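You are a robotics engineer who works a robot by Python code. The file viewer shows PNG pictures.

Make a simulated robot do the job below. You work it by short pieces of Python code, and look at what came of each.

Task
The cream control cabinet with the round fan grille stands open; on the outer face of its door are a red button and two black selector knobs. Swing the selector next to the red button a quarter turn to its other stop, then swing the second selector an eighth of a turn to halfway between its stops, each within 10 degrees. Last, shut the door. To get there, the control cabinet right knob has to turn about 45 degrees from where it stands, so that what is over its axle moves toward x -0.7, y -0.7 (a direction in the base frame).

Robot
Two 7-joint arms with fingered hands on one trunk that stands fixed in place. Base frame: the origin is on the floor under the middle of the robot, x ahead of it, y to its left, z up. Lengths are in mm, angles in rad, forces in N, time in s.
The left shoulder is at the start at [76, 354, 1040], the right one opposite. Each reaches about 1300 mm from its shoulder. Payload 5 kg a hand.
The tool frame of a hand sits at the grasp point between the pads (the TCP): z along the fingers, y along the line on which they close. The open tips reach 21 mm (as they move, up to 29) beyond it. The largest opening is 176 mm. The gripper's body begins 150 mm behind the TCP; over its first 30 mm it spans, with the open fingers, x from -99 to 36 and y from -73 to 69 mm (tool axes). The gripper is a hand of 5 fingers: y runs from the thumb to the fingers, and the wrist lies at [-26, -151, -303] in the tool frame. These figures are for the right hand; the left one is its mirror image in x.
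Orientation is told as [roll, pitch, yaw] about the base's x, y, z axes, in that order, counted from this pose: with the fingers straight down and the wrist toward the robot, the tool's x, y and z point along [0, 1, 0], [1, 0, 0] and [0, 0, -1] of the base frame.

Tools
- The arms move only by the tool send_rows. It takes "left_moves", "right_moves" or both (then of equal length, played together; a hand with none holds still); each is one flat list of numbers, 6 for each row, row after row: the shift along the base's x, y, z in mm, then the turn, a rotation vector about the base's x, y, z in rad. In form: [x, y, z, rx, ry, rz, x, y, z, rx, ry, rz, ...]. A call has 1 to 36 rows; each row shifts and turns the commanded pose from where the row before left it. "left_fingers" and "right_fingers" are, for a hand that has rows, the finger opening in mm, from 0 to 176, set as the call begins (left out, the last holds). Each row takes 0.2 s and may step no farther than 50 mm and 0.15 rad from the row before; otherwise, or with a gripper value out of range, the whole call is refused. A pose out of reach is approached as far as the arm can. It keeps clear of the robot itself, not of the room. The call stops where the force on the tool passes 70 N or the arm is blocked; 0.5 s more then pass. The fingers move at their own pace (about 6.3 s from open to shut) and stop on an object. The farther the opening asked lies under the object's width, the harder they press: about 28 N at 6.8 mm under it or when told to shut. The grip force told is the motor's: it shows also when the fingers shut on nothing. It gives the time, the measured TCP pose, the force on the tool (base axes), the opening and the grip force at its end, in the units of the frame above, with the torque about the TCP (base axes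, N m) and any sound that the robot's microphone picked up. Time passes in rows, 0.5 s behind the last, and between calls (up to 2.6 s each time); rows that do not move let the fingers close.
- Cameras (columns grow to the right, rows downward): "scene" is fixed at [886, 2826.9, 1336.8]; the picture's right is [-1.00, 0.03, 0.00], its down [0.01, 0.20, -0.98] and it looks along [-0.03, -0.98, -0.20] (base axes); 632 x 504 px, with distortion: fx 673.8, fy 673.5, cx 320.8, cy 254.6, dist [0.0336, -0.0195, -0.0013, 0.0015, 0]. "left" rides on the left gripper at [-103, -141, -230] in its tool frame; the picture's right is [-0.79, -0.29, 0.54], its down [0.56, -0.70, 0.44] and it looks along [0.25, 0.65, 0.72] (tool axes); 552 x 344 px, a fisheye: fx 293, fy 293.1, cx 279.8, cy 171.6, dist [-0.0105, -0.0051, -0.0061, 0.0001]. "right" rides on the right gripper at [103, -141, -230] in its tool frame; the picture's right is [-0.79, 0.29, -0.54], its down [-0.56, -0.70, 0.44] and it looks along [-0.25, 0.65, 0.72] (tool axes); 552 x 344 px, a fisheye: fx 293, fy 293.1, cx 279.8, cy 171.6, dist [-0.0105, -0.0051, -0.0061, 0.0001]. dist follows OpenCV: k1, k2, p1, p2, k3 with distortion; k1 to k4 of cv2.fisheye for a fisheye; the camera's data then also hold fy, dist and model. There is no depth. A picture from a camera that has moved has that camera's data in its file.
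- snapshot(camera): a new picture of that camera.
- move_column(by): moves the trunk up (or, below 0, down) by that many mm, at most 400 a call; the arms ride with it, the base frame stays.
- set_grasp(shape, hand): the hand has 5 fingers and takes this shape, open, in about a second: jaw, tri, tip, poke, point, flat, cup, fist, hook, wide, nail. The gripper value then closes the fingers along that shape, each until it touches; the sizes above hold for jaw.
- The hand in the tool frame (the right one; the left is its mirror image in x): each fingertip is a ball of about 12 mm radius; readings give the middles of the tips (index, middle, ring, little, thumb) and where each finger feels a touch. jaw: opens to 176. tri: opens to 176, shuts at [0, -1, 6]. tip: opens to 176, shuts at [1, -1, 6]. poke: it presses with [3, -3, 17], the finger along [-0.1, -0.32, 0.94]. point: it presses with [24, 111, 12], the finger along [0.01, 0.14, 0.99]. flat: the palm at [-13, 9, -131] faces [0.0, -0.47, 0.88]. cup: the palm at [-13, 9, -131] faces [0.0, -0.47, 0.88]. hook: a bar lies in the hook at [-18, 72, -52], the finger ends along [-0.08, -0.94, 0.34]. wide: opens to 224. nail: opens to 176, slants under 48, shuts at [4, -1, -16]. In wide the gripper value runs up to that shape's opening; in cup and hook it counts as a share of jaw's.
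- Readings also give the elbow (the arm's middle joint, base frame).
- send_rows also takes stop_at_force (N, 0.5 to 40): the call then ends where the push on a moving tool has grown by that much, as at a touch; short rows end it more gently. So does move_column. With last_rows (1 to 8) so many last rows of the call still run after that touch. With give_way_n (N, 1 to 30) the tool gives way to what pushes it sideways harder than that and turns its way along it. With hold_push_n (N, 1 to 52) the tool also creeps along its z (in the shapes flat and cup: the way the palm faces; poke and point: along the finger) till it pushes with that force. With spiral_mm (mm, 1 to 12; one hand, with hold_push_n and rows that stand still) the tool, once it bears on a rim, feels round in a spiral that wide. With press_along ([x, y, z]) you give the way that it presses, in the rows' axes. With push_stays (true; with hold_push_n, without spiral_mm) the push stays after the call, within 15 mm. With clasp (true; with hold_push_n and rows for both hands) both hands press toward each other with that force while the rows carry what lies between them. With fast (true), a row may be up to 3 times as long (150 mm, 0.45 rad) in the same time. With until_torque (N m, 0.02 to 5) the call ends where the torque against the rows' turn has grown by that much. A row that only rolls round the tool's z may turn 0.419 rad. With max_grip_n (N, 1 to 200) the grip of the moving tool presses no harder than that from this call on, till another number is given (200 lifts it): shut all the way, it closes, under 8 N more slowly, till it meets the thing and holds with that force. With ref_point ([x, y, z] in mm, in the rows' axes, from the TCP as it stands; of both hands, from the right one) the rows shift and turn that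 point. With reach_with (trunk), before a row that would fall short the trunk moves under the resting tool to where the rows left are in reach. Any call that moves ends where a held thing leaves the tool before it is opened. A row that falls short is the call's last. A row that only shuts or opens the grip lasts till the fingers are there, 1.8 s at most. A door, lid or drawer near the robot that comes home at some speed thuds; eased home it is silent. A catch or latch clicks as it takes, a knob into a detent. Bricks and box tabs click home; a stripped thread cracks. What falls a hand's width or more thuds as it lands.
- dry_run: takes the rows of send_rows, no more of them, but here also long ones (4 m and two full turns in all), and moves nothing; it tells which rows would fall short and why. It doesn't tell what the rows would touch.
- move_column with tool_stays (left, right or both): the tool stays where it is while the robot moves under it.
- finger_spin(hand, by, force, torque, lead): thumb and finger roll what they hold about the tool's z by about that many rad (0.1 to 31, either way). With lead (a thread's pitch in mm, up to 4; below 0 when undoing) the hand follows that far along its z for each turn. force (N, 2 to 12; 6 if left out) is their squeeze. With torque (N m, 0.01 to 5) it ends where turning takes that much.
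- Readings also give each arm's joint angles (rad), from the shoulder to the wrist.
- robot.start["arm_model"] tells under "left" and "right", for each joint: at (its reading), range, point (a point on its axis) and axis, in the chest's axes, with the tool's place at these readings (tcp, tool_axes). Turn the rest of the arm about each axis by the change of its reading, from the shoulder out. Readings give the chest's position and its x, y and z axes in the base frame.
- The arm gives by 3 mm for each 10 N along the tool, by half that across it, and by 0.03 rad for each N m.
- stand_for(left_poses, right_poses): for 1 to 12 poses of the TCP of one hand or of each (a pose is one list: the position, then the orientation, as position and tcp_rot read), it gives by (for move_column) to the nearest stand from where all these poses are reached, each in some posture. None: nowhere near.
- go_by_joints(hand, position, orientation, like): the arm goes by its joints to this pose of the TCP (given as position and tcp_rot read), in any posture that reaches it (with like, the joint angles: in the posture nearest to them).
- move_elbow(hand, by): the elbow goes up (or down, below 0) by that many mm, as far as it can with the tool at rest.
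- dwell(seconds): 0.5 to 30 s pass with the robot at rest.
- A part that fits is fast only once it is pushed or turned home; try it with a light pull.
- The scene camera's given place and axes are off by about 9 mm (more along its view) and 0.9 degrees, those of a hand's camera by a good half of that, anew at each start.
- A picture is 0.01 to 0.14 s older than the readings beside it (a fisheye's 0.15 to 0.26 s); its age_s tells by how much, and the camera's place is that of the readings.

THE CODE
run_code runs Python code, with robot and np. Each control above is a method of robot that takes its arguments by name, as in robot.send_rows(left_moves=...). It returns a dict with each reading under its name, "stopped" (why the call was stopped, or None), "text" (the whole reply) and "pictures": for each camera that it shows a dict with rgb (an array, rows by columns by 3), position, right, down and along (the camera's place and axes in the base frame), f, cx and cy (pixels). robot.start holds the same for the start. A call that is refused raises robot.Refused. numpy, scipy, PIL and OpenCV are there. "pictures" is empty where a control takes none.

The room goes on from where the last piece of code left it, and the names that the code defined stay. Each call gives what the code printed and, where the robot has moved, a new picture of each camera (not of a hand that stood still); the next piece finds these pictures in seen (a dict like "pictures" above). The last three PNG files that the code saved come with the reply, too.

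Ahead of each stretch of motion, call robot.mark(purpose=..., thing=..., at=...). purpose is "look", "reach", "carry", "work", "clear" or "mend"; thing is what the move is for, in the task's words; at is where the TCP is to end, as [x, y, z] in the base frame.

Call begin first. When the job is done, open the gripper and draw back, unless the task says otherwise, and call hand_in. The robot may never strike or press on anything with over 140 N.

Request:
begin()

```text
The code runs in /workdir/runs/start0.
clock: 0.0
left_position: [794.5, 523.9, 970.5]
left_tcp_rot: [0.002, 0.002, 0.0]
left_ft_force: [-0.8, 0.0, 1.1]
left_wrist_torque: [-0.01, -0.01, 0.02]
left_width: 175.8
left_grasp_force: 0.0
left_shape: jaw
left_fingertips: [[-10.3, 99.7, 6.0], [18.6, 100.7, 7.2], [48.2, 101.4, -0.4], [74.9, 97.4, -32.3], [0.1, -100.8, 3.8]]
left_joint angles: [1.293, 0.749, -0.215, 1.866, 0.883, -2.028, 0.396]
left_elbow: [419.0, 686.8, 896.1]
right_position: [724.5, -239.2, 974.1]
right_tcp_rot: [-0.001, 0.001, -0.001]
right_ft_force: [0.6, 0.4, -0.3]
right_wrist_torque: [-0.04, -0.03, 0.01]
right_width: 175.5
right_grasp_force: 0.0
right_shape: jaw
right_fingertips: [[11.4, 100.3, 6.1], [-18.4, 99.6, 7.8], [-48.3, 100.8, 0.6], [-75.6, 97.4, -31.8], [0.3, -101.0, 3.9]]
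right_joint angles: [1.639, 0.623, -0.801, 2.089, 1.072, -2.03, 1.091]
right_elbow: [496.6, -623.4, 998.3]
trunk travel left (down, up): [-202.0, 599.0]
chest position: [71.6, 0.4, 1043.8]
chest axes: [[0.9715, -0.0002, -0.237], [0.0002, 1.0, -0.0001], [0.237, 0.0, 0.9715]]
at 0 s; pictures: scene, right, left
```

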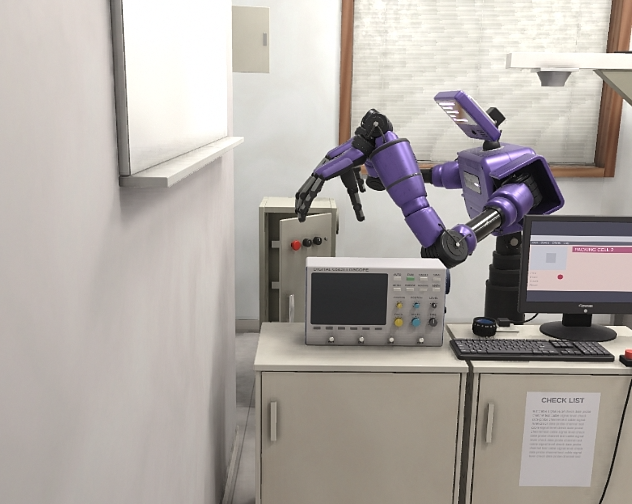

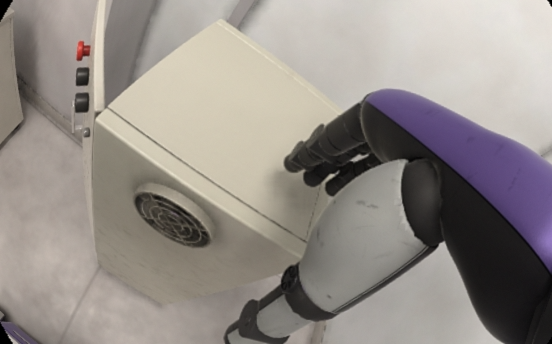

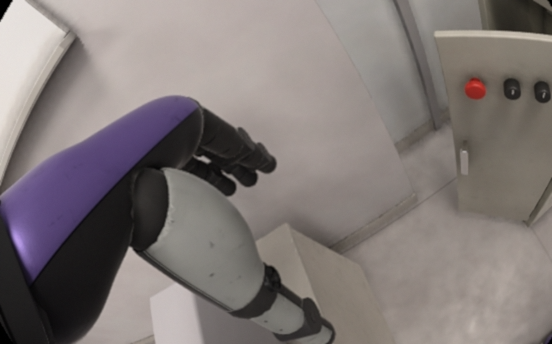

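```python
import cv2, json
from PIL import Image
S=robot.start
print(S.keys())
print(S['text'])
for k,p in S['pictures'].items():
    print(k,{a:(b if a!='rgb' else b.shape) for a,b in p.items()})
print(S['arm_model'])
def crop(p,x0,y0,x1,y1,s,name):
    im=p['rgb'] if isinstance(p,dict) else p
    c=cv2.resize(im[y0:y1,x0:x1],None,fx=s,fy=s,interpolation=cv2.INTER_CUBIC)
    Image.fromarray(c).save(name)
P=S['pictures']
crop(P['scene'],240,180,380,330,7,'a.png')
crop(P['left'],420,0,552,240,5,'b.png')
crop(P['right'],40,0,180,160,7,'c.png')
```

```text
dict_keys(['stopped', 'text', 'clock', 'left_position', 'left_tcp_rot', 'left_ft_force', 'left_wrist_torque', 'left_width', 'left_grasp_force', 'left_shape', 'left_fingertips', 'left_joint angles', 'left_elbow', 'right_position', 'right_tcp_rot', 'right_ft_force', 'right_wrist_torque', 'right_width', 'right_grasp_force', 'right_shape', 'right_fingertips', 'right_joint angles', 'right_elbow', 'trunk travel left (down, up)', 'chest position', 'chest axes', 'pictures', 'arm_model'])
clock: 0.0
left_position: [794.5, 523.9, 970.5]
left_tcp_rot: [0.002, 0.002, 0.0]
left_ft_force: [-0.8, 0.0, 1.1]
left_wrist_torque: [-0.01, -0.01, 0.02]
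left_width: 175.8
left_grasp_force: 0.0
left_shape: jaw
left_fingertips: [[-10.3, 99.7, 6.0], [18.6, 100.7, 7.2], [48.2, 101.4, -0.4], [74.9, 97.4, -32.3], [0.1, -100.8, 3.8]]
left_joint angles: [1.293, 0.749, -0.215, 1.866, 0.883, -2.028, 0.396]
left_elbow: [419.0, 686.8, 896.1]
right_position: [724.5, -239.2, 974.1]
right_tcp_rot: [-0.001, 0.001, -0.001]
right_ft_force: [0.6, 0.4, -0.3]
right_wrist_torque: [-0.04, -0.03, 0.01]
right_width: 175.5
right_grasp_force: 0.0
right_shape: jaw
right_fingertips: [[11.4, 100.3, 6.1], [-18.4, 99.6, 7.8], [-48.3, 100.8, 0.6], [-75.6, 97.4, -31.8], [0.3, -101.0, 3.9]]
right_joint angles: [1.639, 0.623, -0.801, 2.089, 1.072, -2.03, 1.091]
right_elbow: [496.6, -623.4, 998.3]
trunk travel left (down, up): [-202.0, 599.0]
chest position: [71.6, 0.4, 1043.8]
chest axes: [[0.9715, -0.0002, -0.237], [0.0002, 1.0, -0.0001], [0.237, 0.0, 0.9715]]
scene {'position': array([ 886. , 2826.9, 1336.8]), 'right': array([-0.9996,  0.0296,  0.    ]), 'down': array([ 0.006 ,  0.2026, -0.9792]), 'along': array([-0.029 , -0.9788, -0.2027]), 'f': 673.8, 'cx': 320.8, 'cy': 254.6, 'fy': 673.5, 'dist': array([ 0.0336, -0.0195, -0.0013,  0.0015,  0.    ]), 'model': 'radial', 'age_s': 0.073, 'rgb': (504, 632, 3)}
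right {'position': array([ 584.3, -135.9, 1202.8]), 'right': array([ 0.2852, -0.7915,  0.5406]), 'down': array([-0.7039, -0.5557, -0.4424]), 'along': array([ 0.6506, -0.2544, -0.7156]), 'f': 293.0, 'cx': 279.8, 'cy': 171.6, 'fy': 293.1, 'dist': array([-0.0105, -0.0051, -0.0061,  0.0001]), 'model': 'fisheye', 'age_s': 0.241, 'rgb': (344, 552, 3)}
left {'position': array([ 652. ,  420.4, 1202.7]), 'right': array([-0.2883, -0.7898, -0.5415]), 'down': array([-0.703 ,  0.5585, -0.4402]), 'along': array([ 0.6501,  0.2538, -0.7162]), 'f': 293.0, 'cx': 279.8, 'cy': 171.6, 'fy': 293.1, 'dist': array([-0.0105, -0.0051, -0.0061,  0.0001]), 'model': 'fisheye', 'age_s': 0.228, 'rgb': (344, 552, 3)}
{'left': {'at': [1.29346, 0.74875, -0.21415, 1.86576, 0.88349, -2.02755, 0.39532], 'range': [[-1.15192, 2.96706], [-0.40143, 2.56563], [-2.56563, 2.56563], [0.03491, 2.51327], [-2.86234, 2.86234], [-2.00713, 2.00713], [-3.00197, 3.00197]], 'point': [[5.0, 268.3, -2.2], [5.0, 354.1, -2.1], [111.0, 456.0, -30.7], [372.6, 688.1, -63.9], [426.9, 659.2, 75.1], [480.5, 550.5, 364.1], [523.5, 550.6, 329.8]], 'axis': [[0.0, -1.0, -0.0001], [0.2598, -0.0001, 0.9657], [-0.7074, -0.6807, 0.1903], [0.587, -0.7158, -0.3782], [-0.171, 0.347, -0.9222], [-0.2392, -0.9226, -0.3028], [-0.7824, -0.0015, 0.6228]], 'slides': [False, False, False, False, False, False, False], 'tcp': [702.1, 524.8, 108.7], 'tool_axes': [[-0.0007, 1.0, 0.0016], [0.9682, 0.0003, 0.2501], [0.2501, 0.0017, -0.9682]]}, 'right': {'at': [1.63904, 0.62273, -0.80093, 2.08951, 1.07128, -2.03052, 1.09118], 'range': [[-1.15192, 2.96706], [-0.40143, 2.56563], [-2.56563, 2.56563], [0.03491, 2.51327], [-2.86234, 2.86234], [-2.00713, 2.00713], [-3.00197, 3.00197]], 'point': [[5.0, -268.5, -2.2], [5.0, -354.2, -2.2], [126.3, -441.6, 7.9], [422.3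, -623.9, 58.1], [441.6, -514.6, 161.9], [413.8, -265.3, 349.6], [456.9, -265.4, 315.4]], 'axis': [[0.0, -1.0, -0.0001], [0.0827, 0.0001, -0.9966], [0.8095, -0.5833, 0.0671], [-0.4639, -0.5654, 0.682], [-0.0888, 0.7956, 0.5992], [0.5514, -0.4617, 0.6948], [0.7828, -0.0015, -0.6223]], 'slides': [False, False, False, False, False, False, False], 'tcp': [635.6, -239.5, 94.4], 'tool_axes': [[0.0013, 1.0, -0.0008], [0.9681, -0.0011, 0.2507], [0.2507, -0.0011, -0.9681]]}}
at 0 s; pictures: a.png, b.png, c.png
```

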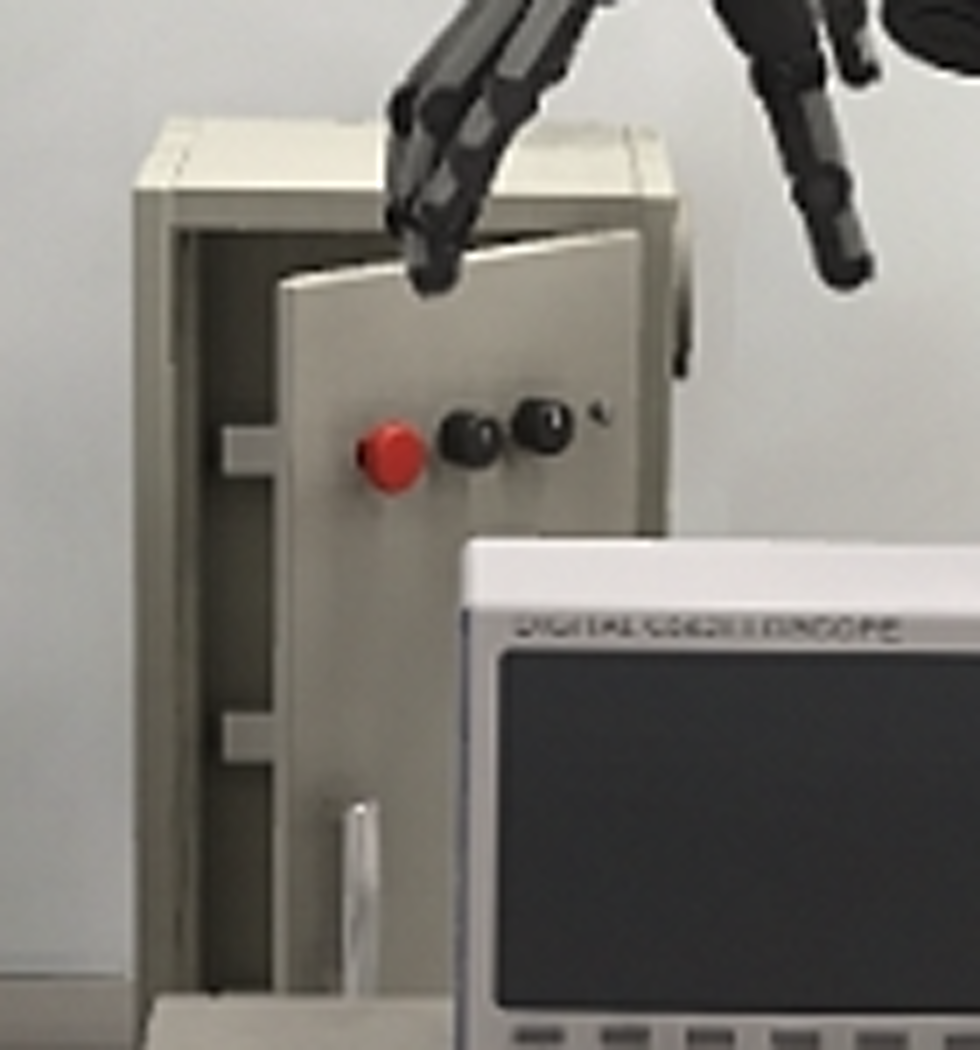

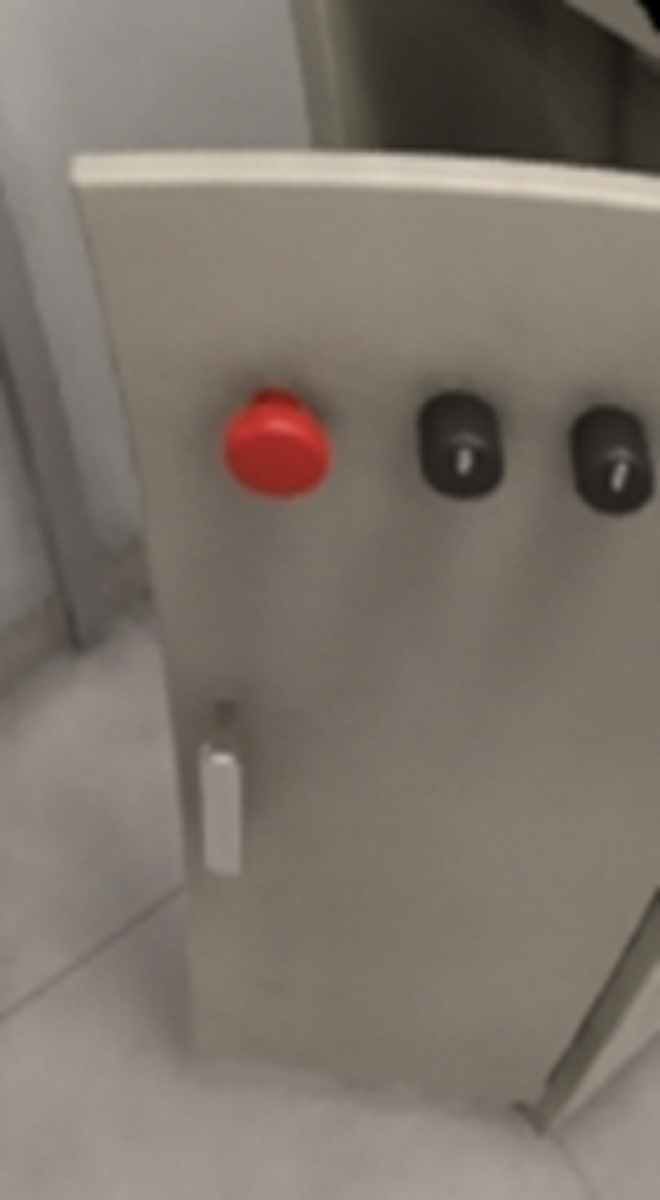

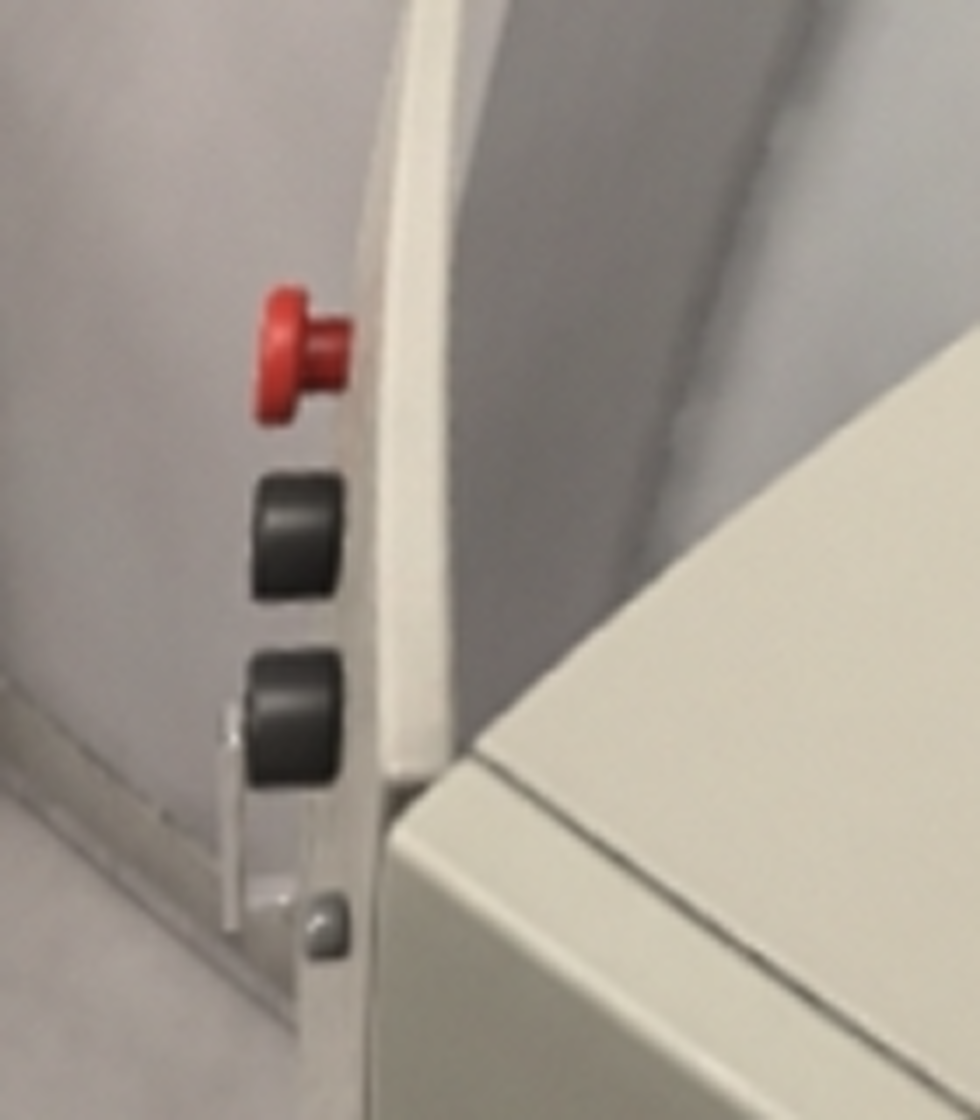

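```python
from scipy.spatial.transform import Rotation as Rot
from scipy.optimize import least_squares
np.set_printoptions(precision=3,suppress=True,linewidth=150)
def KD(p):
    return np.array([[p['f'],0,p['cx']],[0,p['fy'],p['cy']],[0,0,1.]]),np.array(p['dist'],float)
def RC(p): return np.array([p['right'],p['down'],p['along']]).T
def ray(p,uv):
    K,D=KD(p); a=np.array(uv,float).reshape(1,1,2)
    n=(cv2.fisheye.undistortPoints(a,K,D) if p['model']=='fisheye' else cv2.undistortPoints(a,K,D)).ravel()
    d=RC(p)@np.array([n[0],n[1],1]); return np.array(p['position'],float),d/np.linalg.norm(d)
def proj(p,X):
    X=np.atleast_2d(np.array(X,float)); K,D=KD(p)
    c=(X-p['position'])@RC(p)
    if p['model']=='fisheye':
        r=np.hypot(c[:,0],c[:,1]); th=np.arctan2(r,c[:,2])
        td=th*(1+D[0]*th**2+D[1]*th**4+D[2]*th**6+D[3]*th**8)
        return np.stack([p['cx']+p['f']*td*c[:,0]/r,p['cy']+p['fy']*td*c[:,1]/r],1)
    return cv2.projectPoints(c,np.zeros(3),np.zeros(3),K,D)[0].reshape(-1,2)
def tri(obs):
    A=np.zeros((3,3));b=np.zeros(3)
    for p,uv in obs:
        o,d=ray(p,uv);M=np.eye(3)-np.outer(d,d);w=0.1 if p['model']!='fisheye' else 1
        A+=w*M;b+=w*M@o
    X=np.linalg.solve(A,b)
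    return X,[np.round(proj(p,X)[0]-uv,1) for p,uv in obs]
def plane(p,uv,n,c):
    o,d=ray(p,uv);n=np.array(n,float);return o+d*(c-n@o)/(n@d)
sc=lambda x,y:(P['scene'],(240+(x+.5)/7-.5,180+(y+.5)/7-.5))
le=lambda x,y:(P['left'],(420+(x+.5)/5-.5,(y+.5)/5-.5))
ri=lambda x,y:(P['right'],(40+(x+.5)/7-.5,(y+.5)/7-.5))
pts={'red':[sc(398,458),le(278,458),ri(266,357)],
'k1':[sc(480,442),le(465,468),ri(256,538)],
'k2':[sc(552,428),le(616,485),ri(252,718)],
'handletop':[sc(362,803),le(222,752),ri(232,712)],
'lamp':[sc(602,413),ri(320,928)],
'doortopfree':[sc(285,288),le(75,185)],
'doortophinge':[sc(636,234),ri(382,776)],
'cabFR':[sc(678,198),ri(393,832)],
'cabFL':[sc(135,190),(P['right'],(221,19))],
'cabBR':[sc(660,128),(P['right'],(305,257))],
}
for k,o in pts.items():
    print(k,*tri(o))
    if len(o)==3: print('   hands',*tri(o[1:]))
crop(P['right'],0,0,552,344,2.5,'c.png');crop(P['left'],0,0,552,344,2.5,'b.png');crop(P['scene'],0,0,632,504,2,'a.png')
```

```text
red [908.949 185.942 801.164] [array([-0.9,  7. ]), array([ 1.5, -0.4]), array([-0.1, -1.5])]
   hands [911.502 186.455 796.512] [array([0.4, 0.7]), array([ 0.5, -0.5])]
k1 [860.504 136.083 801.054] [array([-0.6,  6.8]), array([ 1.4, -0.5]), array([-0.1, -1.5])]
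   hands [862.468 136.328 796.673] [array([0.4, 0.6]), array([ 0.5, -0.5])]
k2 [818.857  94.485 800.634] [array([-1. ,  6.9]), array([ 1.3, -0.7]), array([-0.4, -1.4])]
   hands [820.637  94.542 796.12 ] [array([0.2, 0.4]), array([ 0.3, -0.3])]
handletop [926.805 211.133 609.093] [array([0.1, 5.8]), array([ 1.1, -0.6]), array([-0.3, -1.1])]
   hands [929.575 211.95  602.582] [array([0.2, 0.3]), array([ 0.2, -0.2])]
lamp [775.294  28.64  822.746] [array([1.8, 0.8]), array([ 0.4, -0.4])]
doortopfree [953.969 221.773 917.946] [array([3.4, 3.9]), array([-0.7, -1.2])]
doortophinge [752.47   -4.169 925.459] [array([2.1, 1.2]), array([ 0.6, -0.7])]
cabFR [731.763 -23.083 947.948] [array([0.8, 0.4]), array([ 0.2, -0.3])]
cabFL [1051.763  -19.637  934.711] [array([3.1, 5. ]), array([ 0.9, -1. ])]
cabBR [ 727.613 -287.326  956.826] [array([1.2, 0.8]), array([ 0.4, -0.5])]
at 0 s; pictures: c.png, b.png, a.png
```

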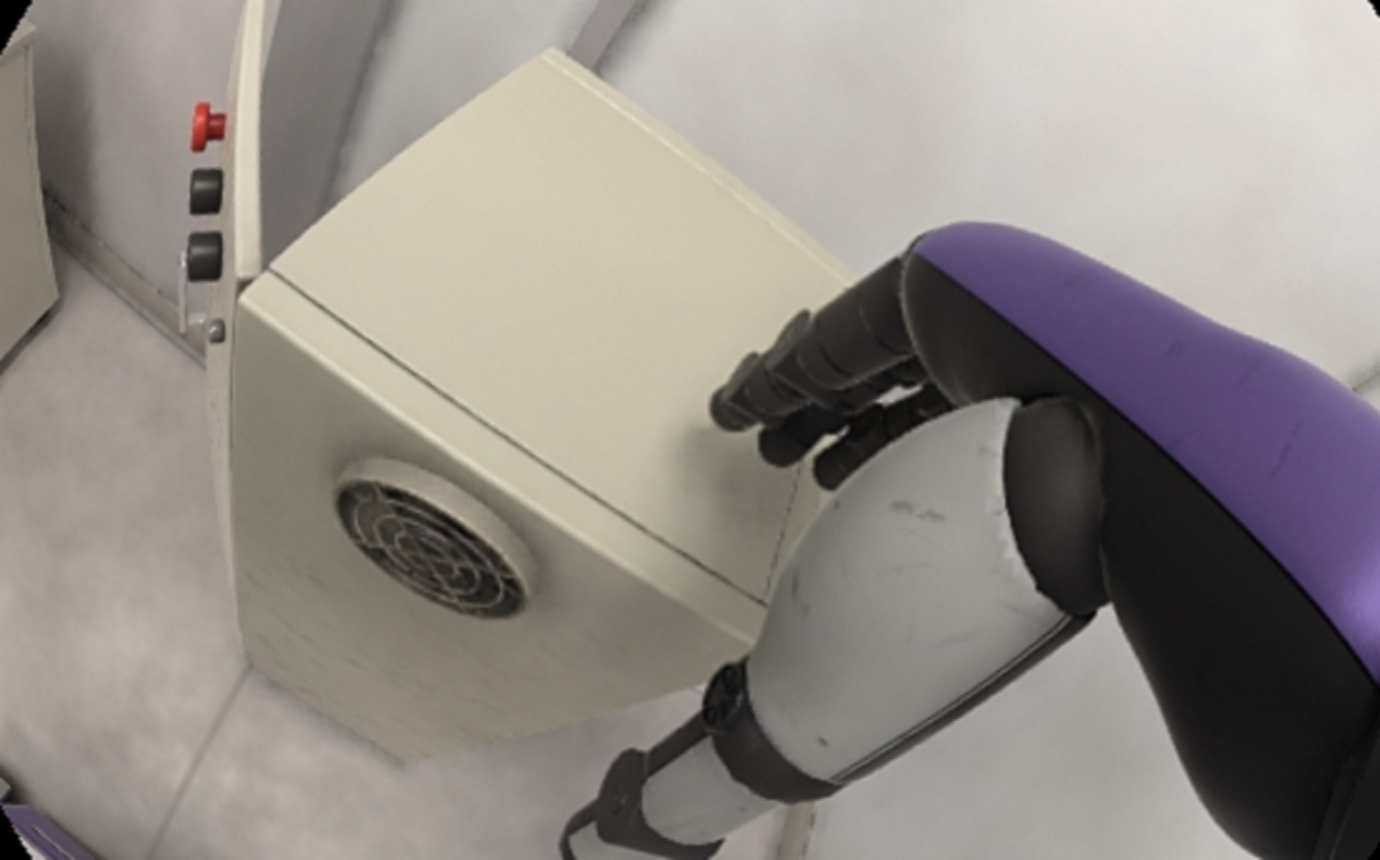

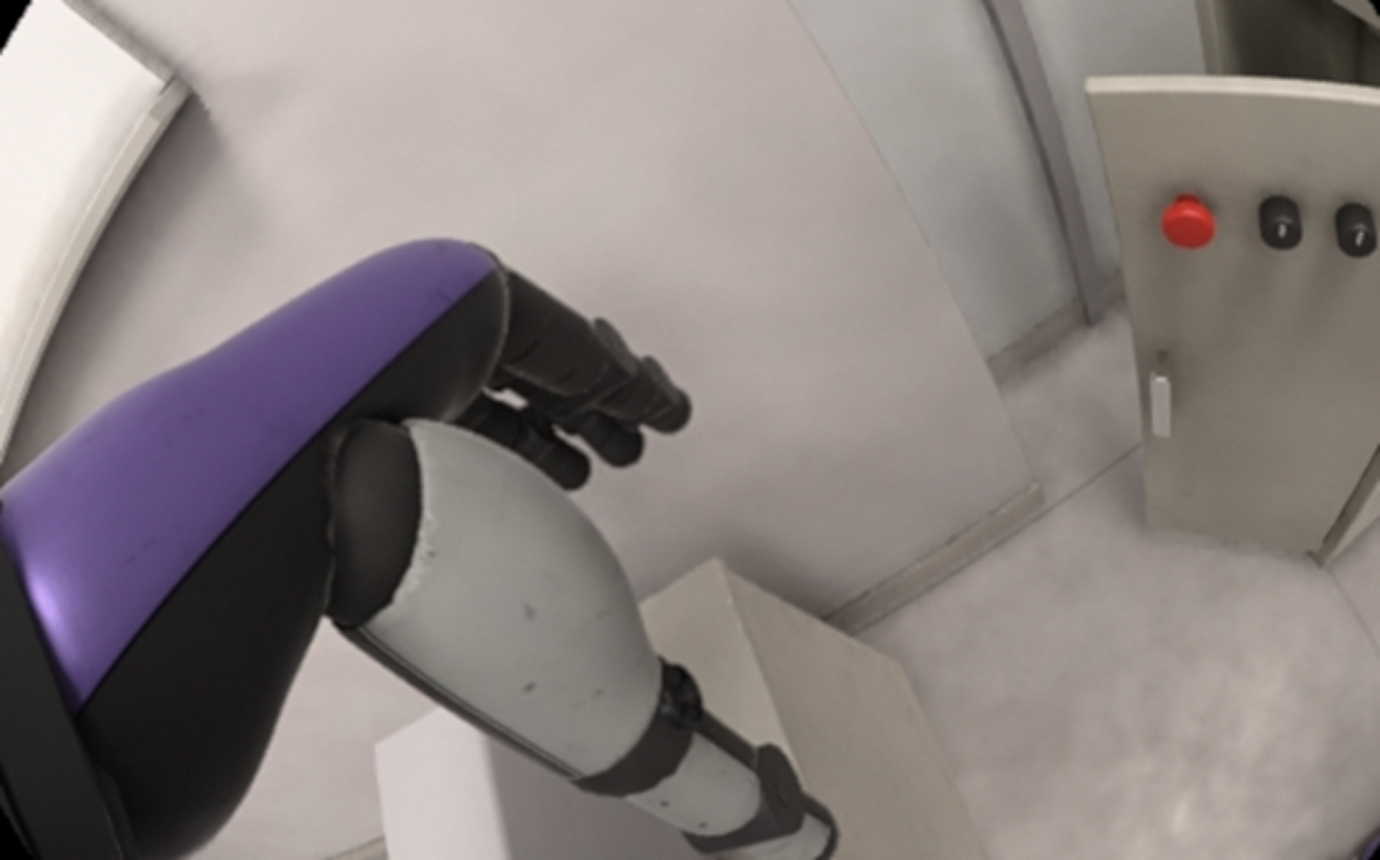

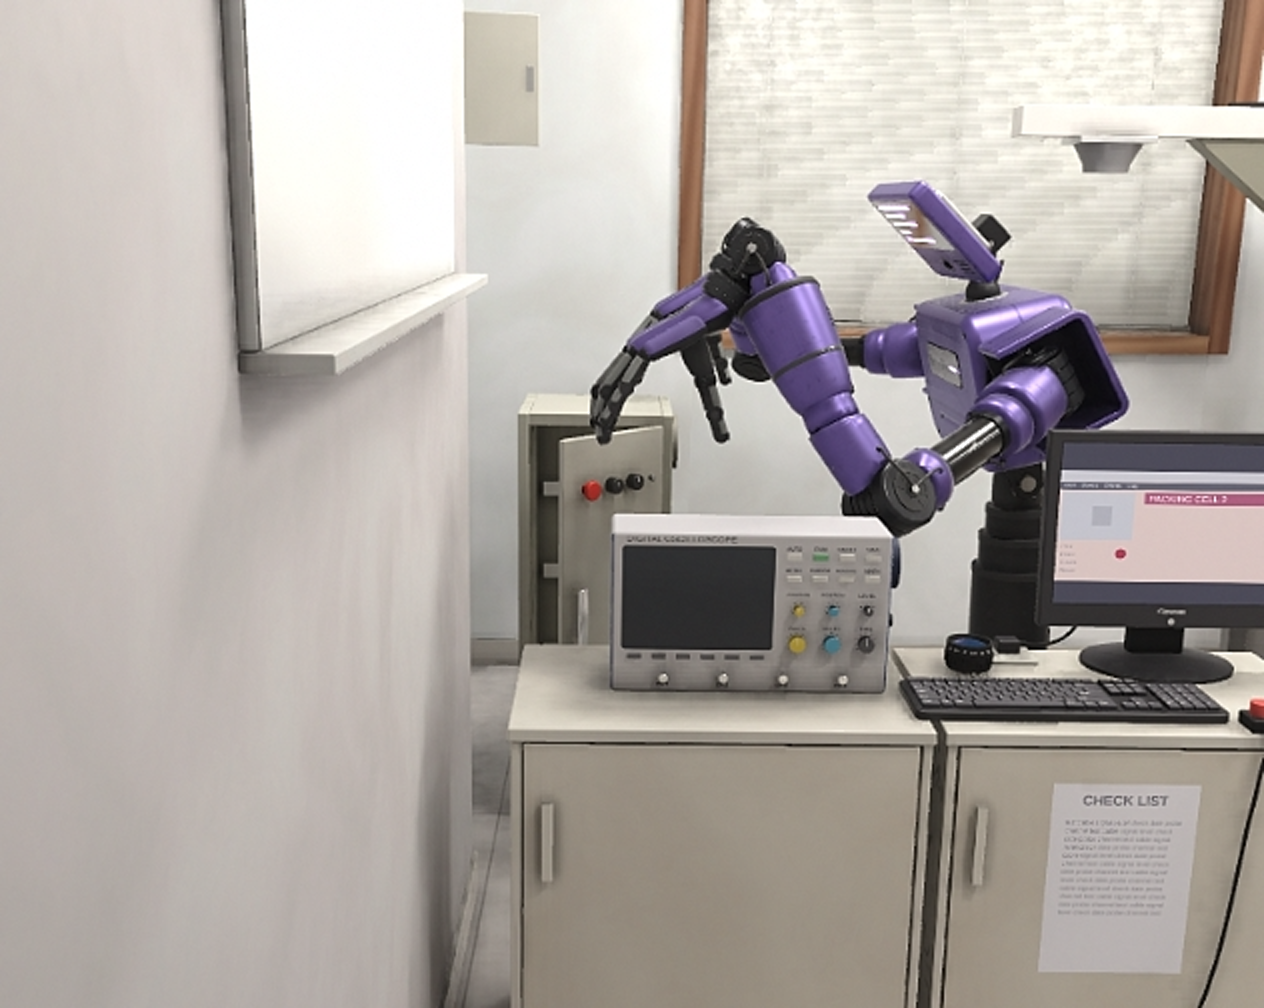

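```python
L=P['left'];Rr=P['right'];Sc=P['scene']
print('bench corner',tri([(L,(287.5,223)),(Sc,(262,322.5))]))
print('wall corner floor',plane(L,(416,201),[0,0,1],0),plane(L,(342,254),[0,0,1],0))
print('cab floor corner',plane(L,(528,226),[0,0,1],0),plane(Rr,(99,266),[0,0,1],0),plane(Rr,(162,306),[0,0,1],0))
print('osc',tri([(L,(151,298)),(Sc,(306,266))]))
for uv in [(95.5,118.5),(221,19),(305,257),(107,107)]:
    print(uv,plane(Rr,uv,[0,0,1],935))
# door top edge
for z in (905,915,925):
    print(z,[plane(*le(*q),[0,0,1],z)[:2] for q in [(75,186),(350,182),(655,209)]],[plane(*ri(*q),[0,0,1],z)[:2] for q in [(382,776),(381,400),(410,2)]])
# knob dia
for a,b,X in [(ri(300,474),ri(298,600),[870,128,797]),(ri(295,650),ri(295,786),[829,86,797]),(le(420,440),le(503,440),[868,130,797]),(le(224,452),le(330,452),[911,186,797])]:
    o,d1=ray(*a);_,d2=ray(*b);print('dia',np.arccos(d1@d2)*np.linalg.norm(o-X))
for a,b,X in [(ri(254,538),ri(343,538),[870,128,797]),(ri(248,718),ri(342,718),[829,86,797])]:
    o,d1=ray(*a);_,d2=ray(*b);print('len',np.arccos(d1@d2)*np.linalg.norm(o-X))
R0=np.array([[0,1,0],[1,0,0],[0,0,-1.]]).T
def Rof(rpy): return Rot.from_euler('xyz',rpy).as_matrix()@R0
def rpy(R): return Rot.from_matrix(R@R0.T).as_euler('xyz')
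def Rtool(ang,roll):
    z=np.array([np.sin(ang),-np.cos(ang),0]);y=np.array([0,0,1.]);x=np.cross(y,z)
    return Rot.from_rotvec(z*roll).as_matrix()@np.array([x,y,z]).T
def rows(p0,Ra,p1,Rb,step=35,rstep=0.11,n=None):
    d=np.array(p1,float)-p0;rv=Rot.from_matrix(Rb@Ra.T).as_rotvec()
    n=n or int(max(1,np.ceil(np.linalg.norm(d)/step),np.ceil(np.linalg.norm(rv)/rstep)))
    return [float(v) for v in np.r_[d/n,rv/n]]*n
ang=np.radians(46)
zt=Rtool(ang,0)[:,2]
k1=np.array([862.5,136.3,796.7]);k2=np.array([820.6,94.5,796.3])
pl=np.array(S['left_position']);Rl=Rof(S['left_tcp_rot'])
Ra=Rtool(ang,-np.pi/4);Rb=Rtool(ang,np.pi/4)
mv=rows(pl,Rl,k1-zt*90,Ra,n=8)+rows(k1-zt*90,Ra,k1+zt*3,Ra,n=2)+rows(k1,Ra,k1,Rb,n=6)
print(robot.dry_run(left_moves=mv)['text'])
print(robot.stand_for(left_poses=[list(k1)+list(rpy(Rtool(ang,r))) for r in (-.8,0,.8)])['text'])
```

```text
bench corner (array([1009.234,  648.546,  647.036]), [array([-0.2, -0.5]), array([3.1, 1.8])])
wall corner floor [1147.989  322.831    0.   ] [1124.75  722.63    0.  ]
cab floor corner [756.774 -16.741   0.   ] [735.263 -23.491   0.   ] [ 730.792 -317.581    0.   ]
osc (array([863.683, 861.872, 890.893]), [array([-0.2, -0.5]), array([2.8, 1.4])])
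(95.5, 118.5) [738.591 -17.263 935.   ]
(221, 19) [1046.298  -20.477  935.   ]
(305, 257) [ 739.504 -300.444  935.   ]
(107, 107) [759.081 -16.965 935.   ]
905 [array([964.312, 214.377]), array([901.85 , 150.758]), array([827.178,  78.925])] [array([763.623,   5.421]), array([831.313,  72.215]), array([938.185, 179.094])]
915 [array([953.821, 221.298]), array([893.458, 159.816]), array([821.294,  90.395])] [array([757.601,   0.675]), array([823.018,  65.227]), array([926.302, 168.516])]
925 [array([943.331, 228.218]), array([885.065, 168.873]), array([815.409, 101.866])] [array([751.579,  -4.07 ]), array([814.724,  58.238]), array([914.419, 157.939])]
dia 32.37989397547176
dia 32.42560601958601
dia 31.984986184649784
dia 39.343217936495435
len 24.731309658010453
len 24.439253879578043
every row is in reach
left fingertips at the last pose, as now bent (base frame): [[812.0, 75.0, 861.0], [827.0, 90.0, 882.0], [836.0, 109.0, 903.0], [828.0, 146.0, 920.0], [915.0, 184.0, 727.0]]
solution.py:74: UserWarning: Gimbal lock detected. Setting third angle to zero since it is not possible to uniquely determine all angles.
by: 0.0
at 0 s; pictures: scene
```

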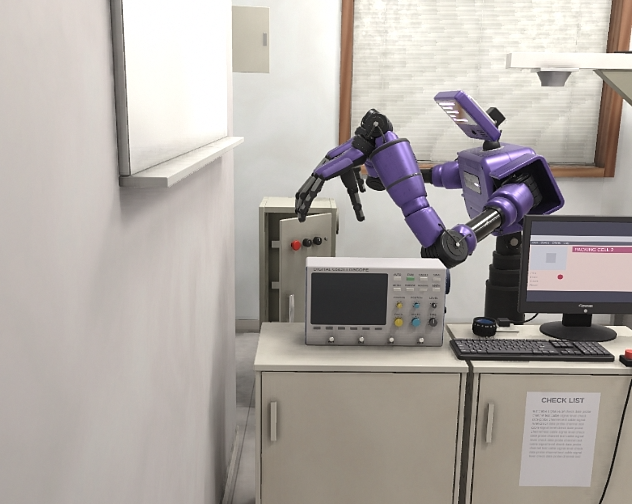

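```python
import warnings;warnings.filterwarnings('ignore')
crop(Sc,240,190,632,400,3.5,'a.png')
crop(L,120,200,420,344,4,'b.png')
known=[([911.5,186.5,796.5],sc(398,458)[1]),(k1,sc(480,442)[1]),(k2,sc(552,428)[1]),([929.6,212,602.6],sc(362,803)[1]),
 (pl+Rl@np.array(S['left_fingertips'][4]),sc(845,262)[1]),(pl+Rl@np.array(S['left_fingertips'][1]),sc(435,268)[1])]
for X,uv in known: print(proj(Sc,X)[0]-uv)
def adj(p,v):
    q=dict(p);R=Rot.from_rotvec(v[:3]).as_matrix()
    for k in('right','down','along'):q[k]=R@p[k]
    q['position']=p['position']+v[3:6];return q
r=least_squares(lambda v:np.r_[np.concatenate([proj(adj(Sc,v),X)[0]-uv for X,uv in known]),v[:3]/0.015,v[3:]/9],np.zeros(6))
Sc2=adj(Sc,r.x);print(r.x,r.fun);scv=r.x
X,e=tri([(L,(287.5,223)),(Sc2,(262,322.5))]);print('bench',X,e)
zb=X[2]
for n,uv in dict(b_back_l=(262,322.5),b_back_r=(446,324),b_front_l=(255,365),b2_back=(520,325),osc_fl=(306,345),osc_fr=(443,347),mon_base=(578,331),lens=(485,333),far=(620,326)).items():
    print(n,plane(Sc2,uv,[0,0,1],zb))
print('osc',tri([(L,(151,298)),(Sc2,(306,266))]),tri([(L,(151,298)),(Sc2,(306,257))]))
print(proj(Sc2,S['left_elbow']))
```

```text
[-1.556  8.166]
[-1.132  7.862]
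[-1.379  7.91 ]
[-0.59   7.429]
[-3.658  7.143]
[-3.301  8.512]
[ 0.011  0.015  0.003  6.595 -2.583 -3.018] [ 0.246  0.139  0.693  0.029  0.462  0.236  0.476 -0.638 -1.057 -0.088 -0.818  0.389  0.726  0.978  0.214  0.733 -0.287 -0.335]
bench [1021.769  657.299  625.432] [array([-0., -0.]), array([0.3, 0.2])]
b_back_l [1022.693  655.692  625.432]
b_back_r [402.016 658.818 625.432]
b_front_l [1019.782 1038.233  625.432]
b2_back [152.873 663.827 625.432]
osc_fl [875.861 873.123 625.432]
osc_fr [458.163 883.536 625.432]
mon_base [-19.742 722.364 625.432]
lens [294.011 749.471 625.432]
far [-184.004  666.561  625.432]
osc (array([874.464, 885.412, 874.063]), [array([-0.1, -0.2]), array([1.4, 0.7])]) (array([864.503, 862.324, 890.817]), [array([-0.4, -0.8]), array([4.7, 2.5])])
[[447.135 247.202]]
at 0 s; pictures: a.png, b.png
```

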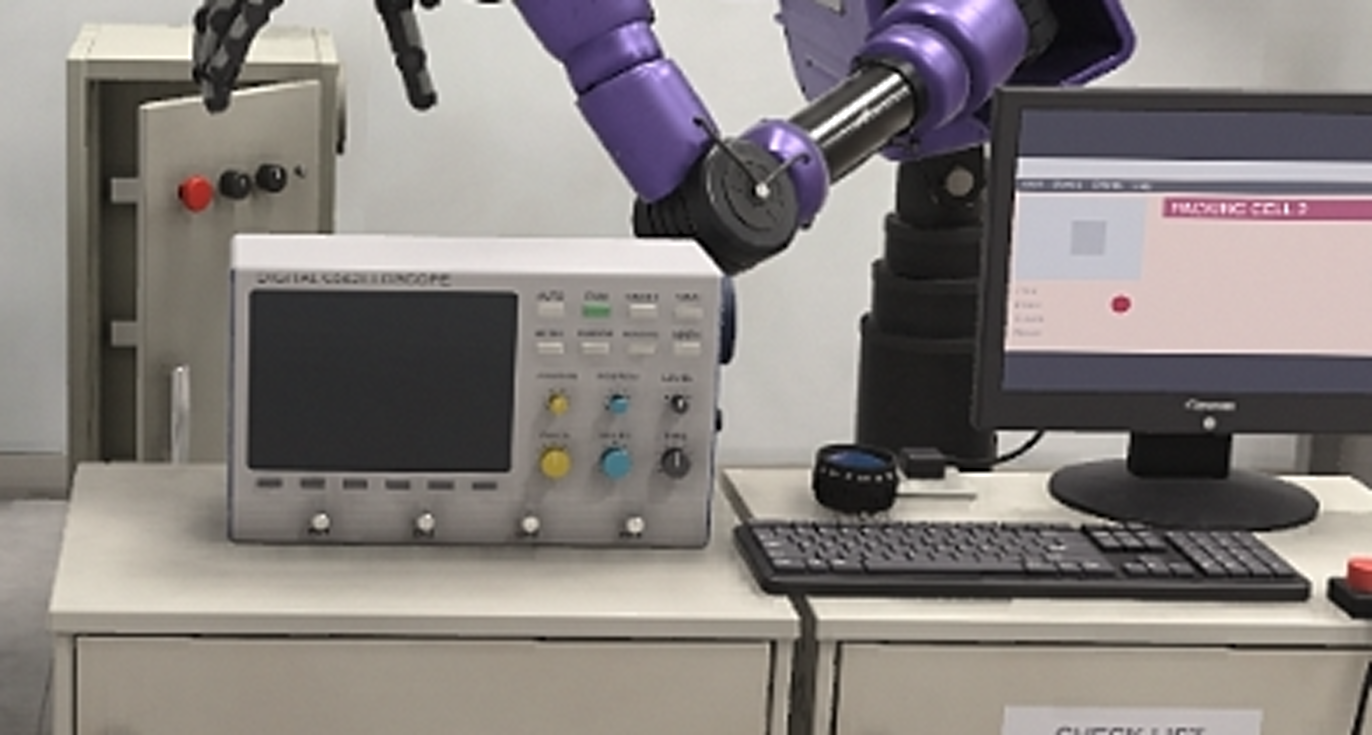

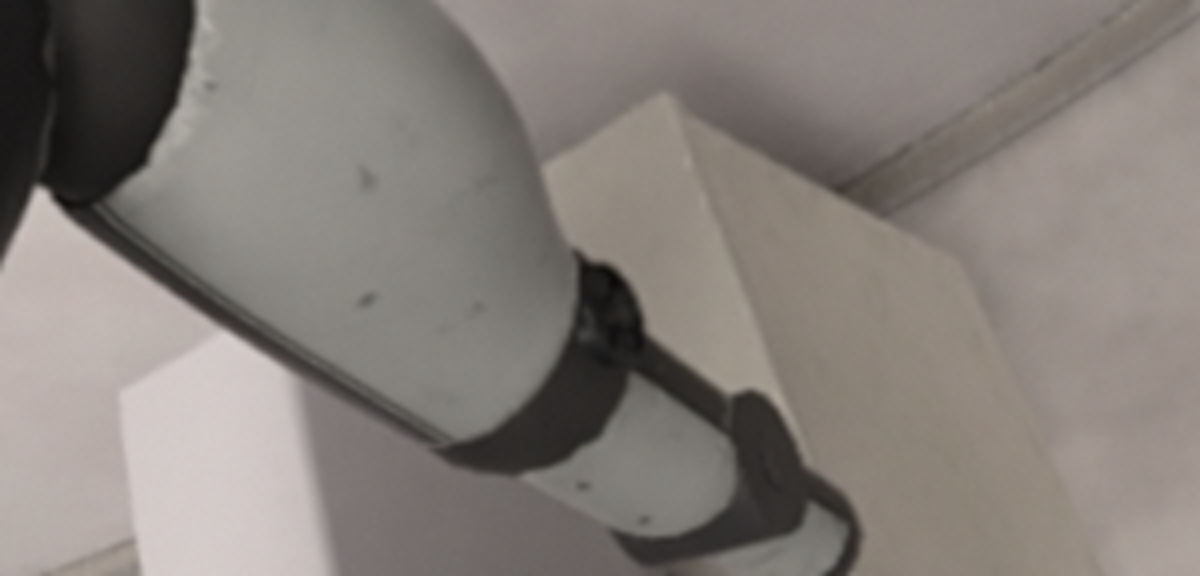

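```python
print('osc back edge',plane(L,(120+305/4,200+380/4),[0,0,1],874),plane(L,(120+335/4,200+570/4),[0,0,1],874))
AM=S['arm_model']['left']
def fk(q,st=S,AM=AM):
    R=np.eye(3);t=np.zeros(3);ps=[];ax=[]
    for i in range(7):
        p=np.array(AM['point'][i]);a=np.array(AM['axis'][i]);a=a/np.linalg.norm(a)
        ps.append(R@p+t);ax.append(R@a)
        Ri=Rot.from_rotvec(a*(q[i]-AM['at'][i])).as_matrix()
        t=t+R@(p-Ri@p);R=R@Ri
    C=np.array(st['chest axes']).T;c=np.array(st['chest position'])
    return C@(R@np.array(AM['tcp'])+t)+c,C@R@np.array(AM['tool_axes']).T,np.array(ps)@C.T+c,np.array(ax)@C.T
q0=np.array(S['left_joint angles']);print(fk(q0)[:3])
def ik(q,p,R,st=S):
    q=q.copy()
    for _ in range(30):
        pp,RR,ps,ax=fk(q,st)
        e=np.r_[(p-pp)/1000,Rot.from_matrix(R@RR.T).as_rotvec()]
        if np.linalg.norm(e)<1e-4:break
        J=np.r_[np.cross(ax,(pp-ps)/1000).T,ax.T]
        q+=J.T@np.linalg.solve(J@J.T+1e-5*np.eye(6),e)
    return q
def sim(mv,p,R,q,st=S,every=1):
    p=np.array(p,float)
    for i,r in enumerate(np.array(mv).reshape(-1,6)):
        for _ in range(3):
            p=p+r[:3]/3;R=Rot.from_rotvec(r[3:]/3).as_matrix()@R;q=ik(q,p,R,st)
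        ps=fk(q,st)[2]
        if i%every==0:print(i,p.round(),'el',ps[3].round(),'wr',ps[5].round(),q.round(2))
    return q
sim(mv,pl,Rl,q0)
```

```text
osc back edge [833.777 753.534 874.   ] [751.403 757.984 874.   ]
(array([779.429, 525.124, 982.343]), array([[-0.001,  1.   ,  0.012],
       [ 1.   ,  0.001,  0.002],
       [ 0.002,  0.012, -1.   ]]), array([[  75.99 ,  268.699, 1040.451],
       [  76.031,  354.499, 1040.539],
       [ 172.205,  456.405,  987.59 ],
       [ 418.448,  688.496,  893.213],
       [ 504.238,  659.472, 1015.288],
       [ 624.992,  550.528, 1283.17 ],
       [ 658.589,  550.678, 1239.619]]))
0 [795. 483. 949.] el [394. 679. 831.] wr [ 604.  548. 1222.] [ 1.12  0.72 -0.1   1.97  0.87 -1.87  0.48]
1 [795. 443. 927.] el [359. 662. 765.] wr [ 569.  542. 1159.] [ 0.93  0.66  0.01  2.1   0.84 -1.7   0.54]
2 [796. 402. 905.] el [315. 628. 696.] wr [ 540.  530. 1088.] [ 0.74  0.57  0.11  2.21  0.78 -1.51  0.57]
3 [796. 361. 884.] el [261. 574. 631.] wr [ 519.  510. 1009.] [ 0.57  0.44  0.16  2.28  0.71 -1.29  0.55]
4 [797. 321. 862.] el [200. 507. 580.] wr [505. 482. 926.] [ 0.41  0.3   0.16  2.3   0.67 -1.02  0.49]
5 [797. 280. 840.] el [139. 448. 553.] wr [501. 445. 840.] [ 0.28  0.18  0.12  2.26  0.7  -0.71  0.38]
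6 [797. 239. 818.] el [ 94. 435. 547.] wr [505. 400. 755.] [ 0.19  0.16  0.    2.16  0.84 -0.34  0.23]
7 [798. 199. 797.] el [ 99. 507. 564.] wr [519. 346. 672.] [ 0.2   0.33 -0.27  2.01  0.99  0.17  0.19]
8 [831. 167. 797.] el [134. 473. 557.] wr [552. 313. 672.] [ 0.27  0.26 -0.3   1.94  0.98  0.15  0.16]
9 [865. 134. 797.] el [168. 442. 556.] wr [586. 281. 672.] [ 0.34  0.2  -0.33  1.86  0.96  0.15  0.14]
10 [865. 134. 797.] el [214. 537. 595.] wr [610. 307. 653.] [ 0.46  0.41 -0.51  1.78  0.84  0.38  0.2 ]
11 [865. 134. 797.] el [250. 586. 632.] wr [637. 335. 644.] [ 0.56  0.53 -0.64  1.71  0.69  0.53  0.23]
12 [865. 134. 797.] el [279. 617. 666.] wr [665. 363. 646.] [ 0.66  0.6  -0.74  1.64  0.54  0.64  0.23]
13 [865. 134. 797.] el [303. 638. 696.] wr [692. 391. 658.] [ 0.75  0.66 -0.81  1.59  0.4   0.72  0.2 ]
14 [865. 134. 797.] el [323. 656. 726.] wr [715. 415. 679.] [ 0.83  0.7  -0.88  1.55  0.25  0.77  0.15]
15 [865. 134. 797.] el [340. 671. 756.] wr [734. 434. 709.] [ 0.92  0.75 -0.93  1.54  0.1   0.8   0.1 ]
at 0 s; pictures: none, as the robot has not moved
```

```python
pre=k1-zt*95
robot.mark(purpose='reach',thing='selector next to the red button',at=[float(v) for v in k1])
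r=robot.set_grasp(shape='tip',hand='left');print(r['text'])
def path_rows(poses):
    out=[]
    for (p0,Ra_),(p1,Rb_) in zip(poses[:-1],poses[1:]):
        out+=[float(v) for v in np.r_[np.array(p1)-p0,Rot.from_matrix(Rb_@Ra_.T).as_rotvec()]]
    return out
def slerp(Ra_,Rb_,t): return Rot.from_rotvec(Rot.from_matrix(Rb_@Ra_.T).as_rotvec()*t).as_matrix()@Ra_
def bez(p0,c,p1,Ra_,Rb_,n):
    return [((1-t)**2*p0+2*t*(1-t)*np.array(c)+t*t*p1,slerp(Ra_,Rb_,t)) for t in np.linspace(0,1,n+1)]
for c in ([780,260,960],[760,220,970]):
    ps=bez(pl,c,pre,Rl,Ra,18);mv=path_rows(ps);print(c,np.abs(np.array(mv).reshape(-1,6)).max(0))
    sim(mv,pl,Rl,q0,every=2)
    print('tip clearance to knob faces',[round(float(min((k1-(p+R@np.array(f)))@zt for f in r['left_fingertips']))) for p,R in ps])
```

```text
clock: 0.9
left_position: [794.6, 524.0, 971.0]
left_tcp_rot: [0.004, 0.002, 0.002]
left_ft_force: [-0.8, 0.0, 1.1]
left_wrist_torque: [0.04, -0.02, 0.01]
left_width: 168.3
left_grasp_force: 0.0
left_shape: tip
left_fingertips: [[0.1, 100.5, 4.7], [15.2, -6.9, -75.9], [44.3, -11.4, -93.2], [63.4, -16.4, -98.6], [0.1, -100.8, 3.8]]
left_joint angles: [1.297, 0.749, -0.218, 1.866, 0.881, -2.03, 0.396]
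left_elbow: [419.7, 686.2, 896.4]
right_position: [724.7, -239.4, 974.1]
right_tcp_rot: [-0.001, 0.003, -0.001]
right_ft_force: [0.0, 0.9, 0.4]
right_wrist_torque: [0.06, -0.02, 0.02]
right_width: 175.5
right_grasp_force: 0.0
right_shape: jaw
right_fingertips: [[11.4, 100.3, 6.1], [-18.4, 99.6, 7.8], [-48.3, 100.8, 0.6], [-75.6, 97.4, -31.8], [0.3, -101.0, 3.9]]
right_joint angles: [1.639, 0.623, -0.801, 2.087, 1.072, -2.03, 1.091]
right_elbow: [496.6, -623.4, 998.3]
trunk travel left (down, up): [-202.0, 599.0]
chest position: [71.5, 0.3, 1043.8]
chest axes: [[0.9715, -0.0002, -0.2369], [0.0002, 1.0, 0.0], [0.2369, -0.0001, 0.9715]]
[780, 260, 960] [ 1.523 28.686 17.673  0.061  0.062  0.001]
0 [793. 495. 969.] el [418. 677. 870.] wr [ 624.  539. 1260.] [ 1.24  0.72 -0.19  1.9   0.87 -1.97  0.44]
2 [790. 442. 963.] el [406. 662. 823.] wr [ 587.  519. 1223.] [ 1.12  0.67 -0.1   2.04  0.85 -1.87  0.55]
4 [789. 393. 953.] el [384. 640. 769.] wr [ 555.  500. 1175.] [ 0.98  0.61 -0.03  2.16  0.8  -1.74  0.62]
6 [788. 350. 939.] el [351. 610. 709.] wr [ 529.  480. 1116.] [ 0.83  0.54  0.02  2.26  0.72 -1.58  0.67]
8 [787. 312. 922.] el [302. 568. 648.] wr [ 510.  460. 1047.] [ 0.67  0.44  0.05  2.33  0.63 -1.38  0.67]
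10 [787. 278. 901.] el [240. 515. 595.] wr [497. 439. 972.] [ 0.5   0.32  0.06  2.36  0.55 -1.13  0.64]
12 [789. 250. 876.] el [171. 464. 561.] wr [493. 416. 890.] [ 0.35  0.22  0.04  2.33  0.53 -0.83  0.56]
14 [790. 227. 847.] el [114. 440. 549.] wr [496. 390. 804.] [ 0.23  0.17 -0.01  2.25  0.59 -0.48  0.48]
16 [793. 209. 814.] el [ 87. 465. 552.] wr [507. 363. 716.] [ 0.17  0.23 -0.13  2.11  0.69 -0.08  0.42]
tip clearance to knob faces [246, 227, 209, 193, 178, 164, 152, 141, 131, 122, 114, 108, 102, 98, 94, 92, 91, 90, 90]
[760, 220, 970] [ 3.621 32.883 18.722  0.061  0.062  0.001]
0 [791. 491. 970.] el [420. 676. 870.] wr [ 622.  535. 1261.] [ 1.24  0.71 -0.19  1.91  0.87 -1.97  0.45]
2 [785. 431. 966.] el [410. 658. 824.] wr [ 582.  508. 1226.] [ 1.13  0.66 -0.11  2.06  0.85 -1.89  0.57]
4 [781. 377. 957.] el [391. 635. 770.] wr [ 547.  484. 1179.] [ 1.    0.6  -0.05  2.19  0.79 -1.77  0.66]
6 [778. 331. 944.] el [358. 604. 711.] wr [ 520.  461. 1120.] [ 0.85  0.53 -0.01  2.29  0.7  -1.61  0.71]
8 [777. 292. 927.] el [309. 564. 650.] wr [ 500.  440. 1052.] [ 0.68  0.43  0.01  2.37  0.59 -1.4   0.72]
10 [778. 259. 905.] el [242. 514. 596.] wr [488. 420. 977.] [ 0.51  0.32  0.02  2.39  0.5  -1.14  0.68]
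12 [780. 234. 880.] el [170. 466. 562.] wr [485. 399. 894.] [ 0.34  0.23  0.    2.36  0.47 -0.83  0.62]
14 [785. 216. 850.] el [112. 444. 549.] wr [490. 379. 807.] [ 0.22  0.18 -0.04  2.26  0.51 -0.48  0.55]
16 [791. 205. 815.] el [ 86. 464. 552.] wr [505. 359. 717.] [ 0.17  0.23 -0.14  2.11  0.6  -0.09  0.51]
tip clearance to knob faces [246, 226, 207, 189, 173, 159, 146, 134, 124, 115, 107, 101, 96, 92, 90, 88, 88, 89, 90]
at 1 s; pictures: scene, left
```

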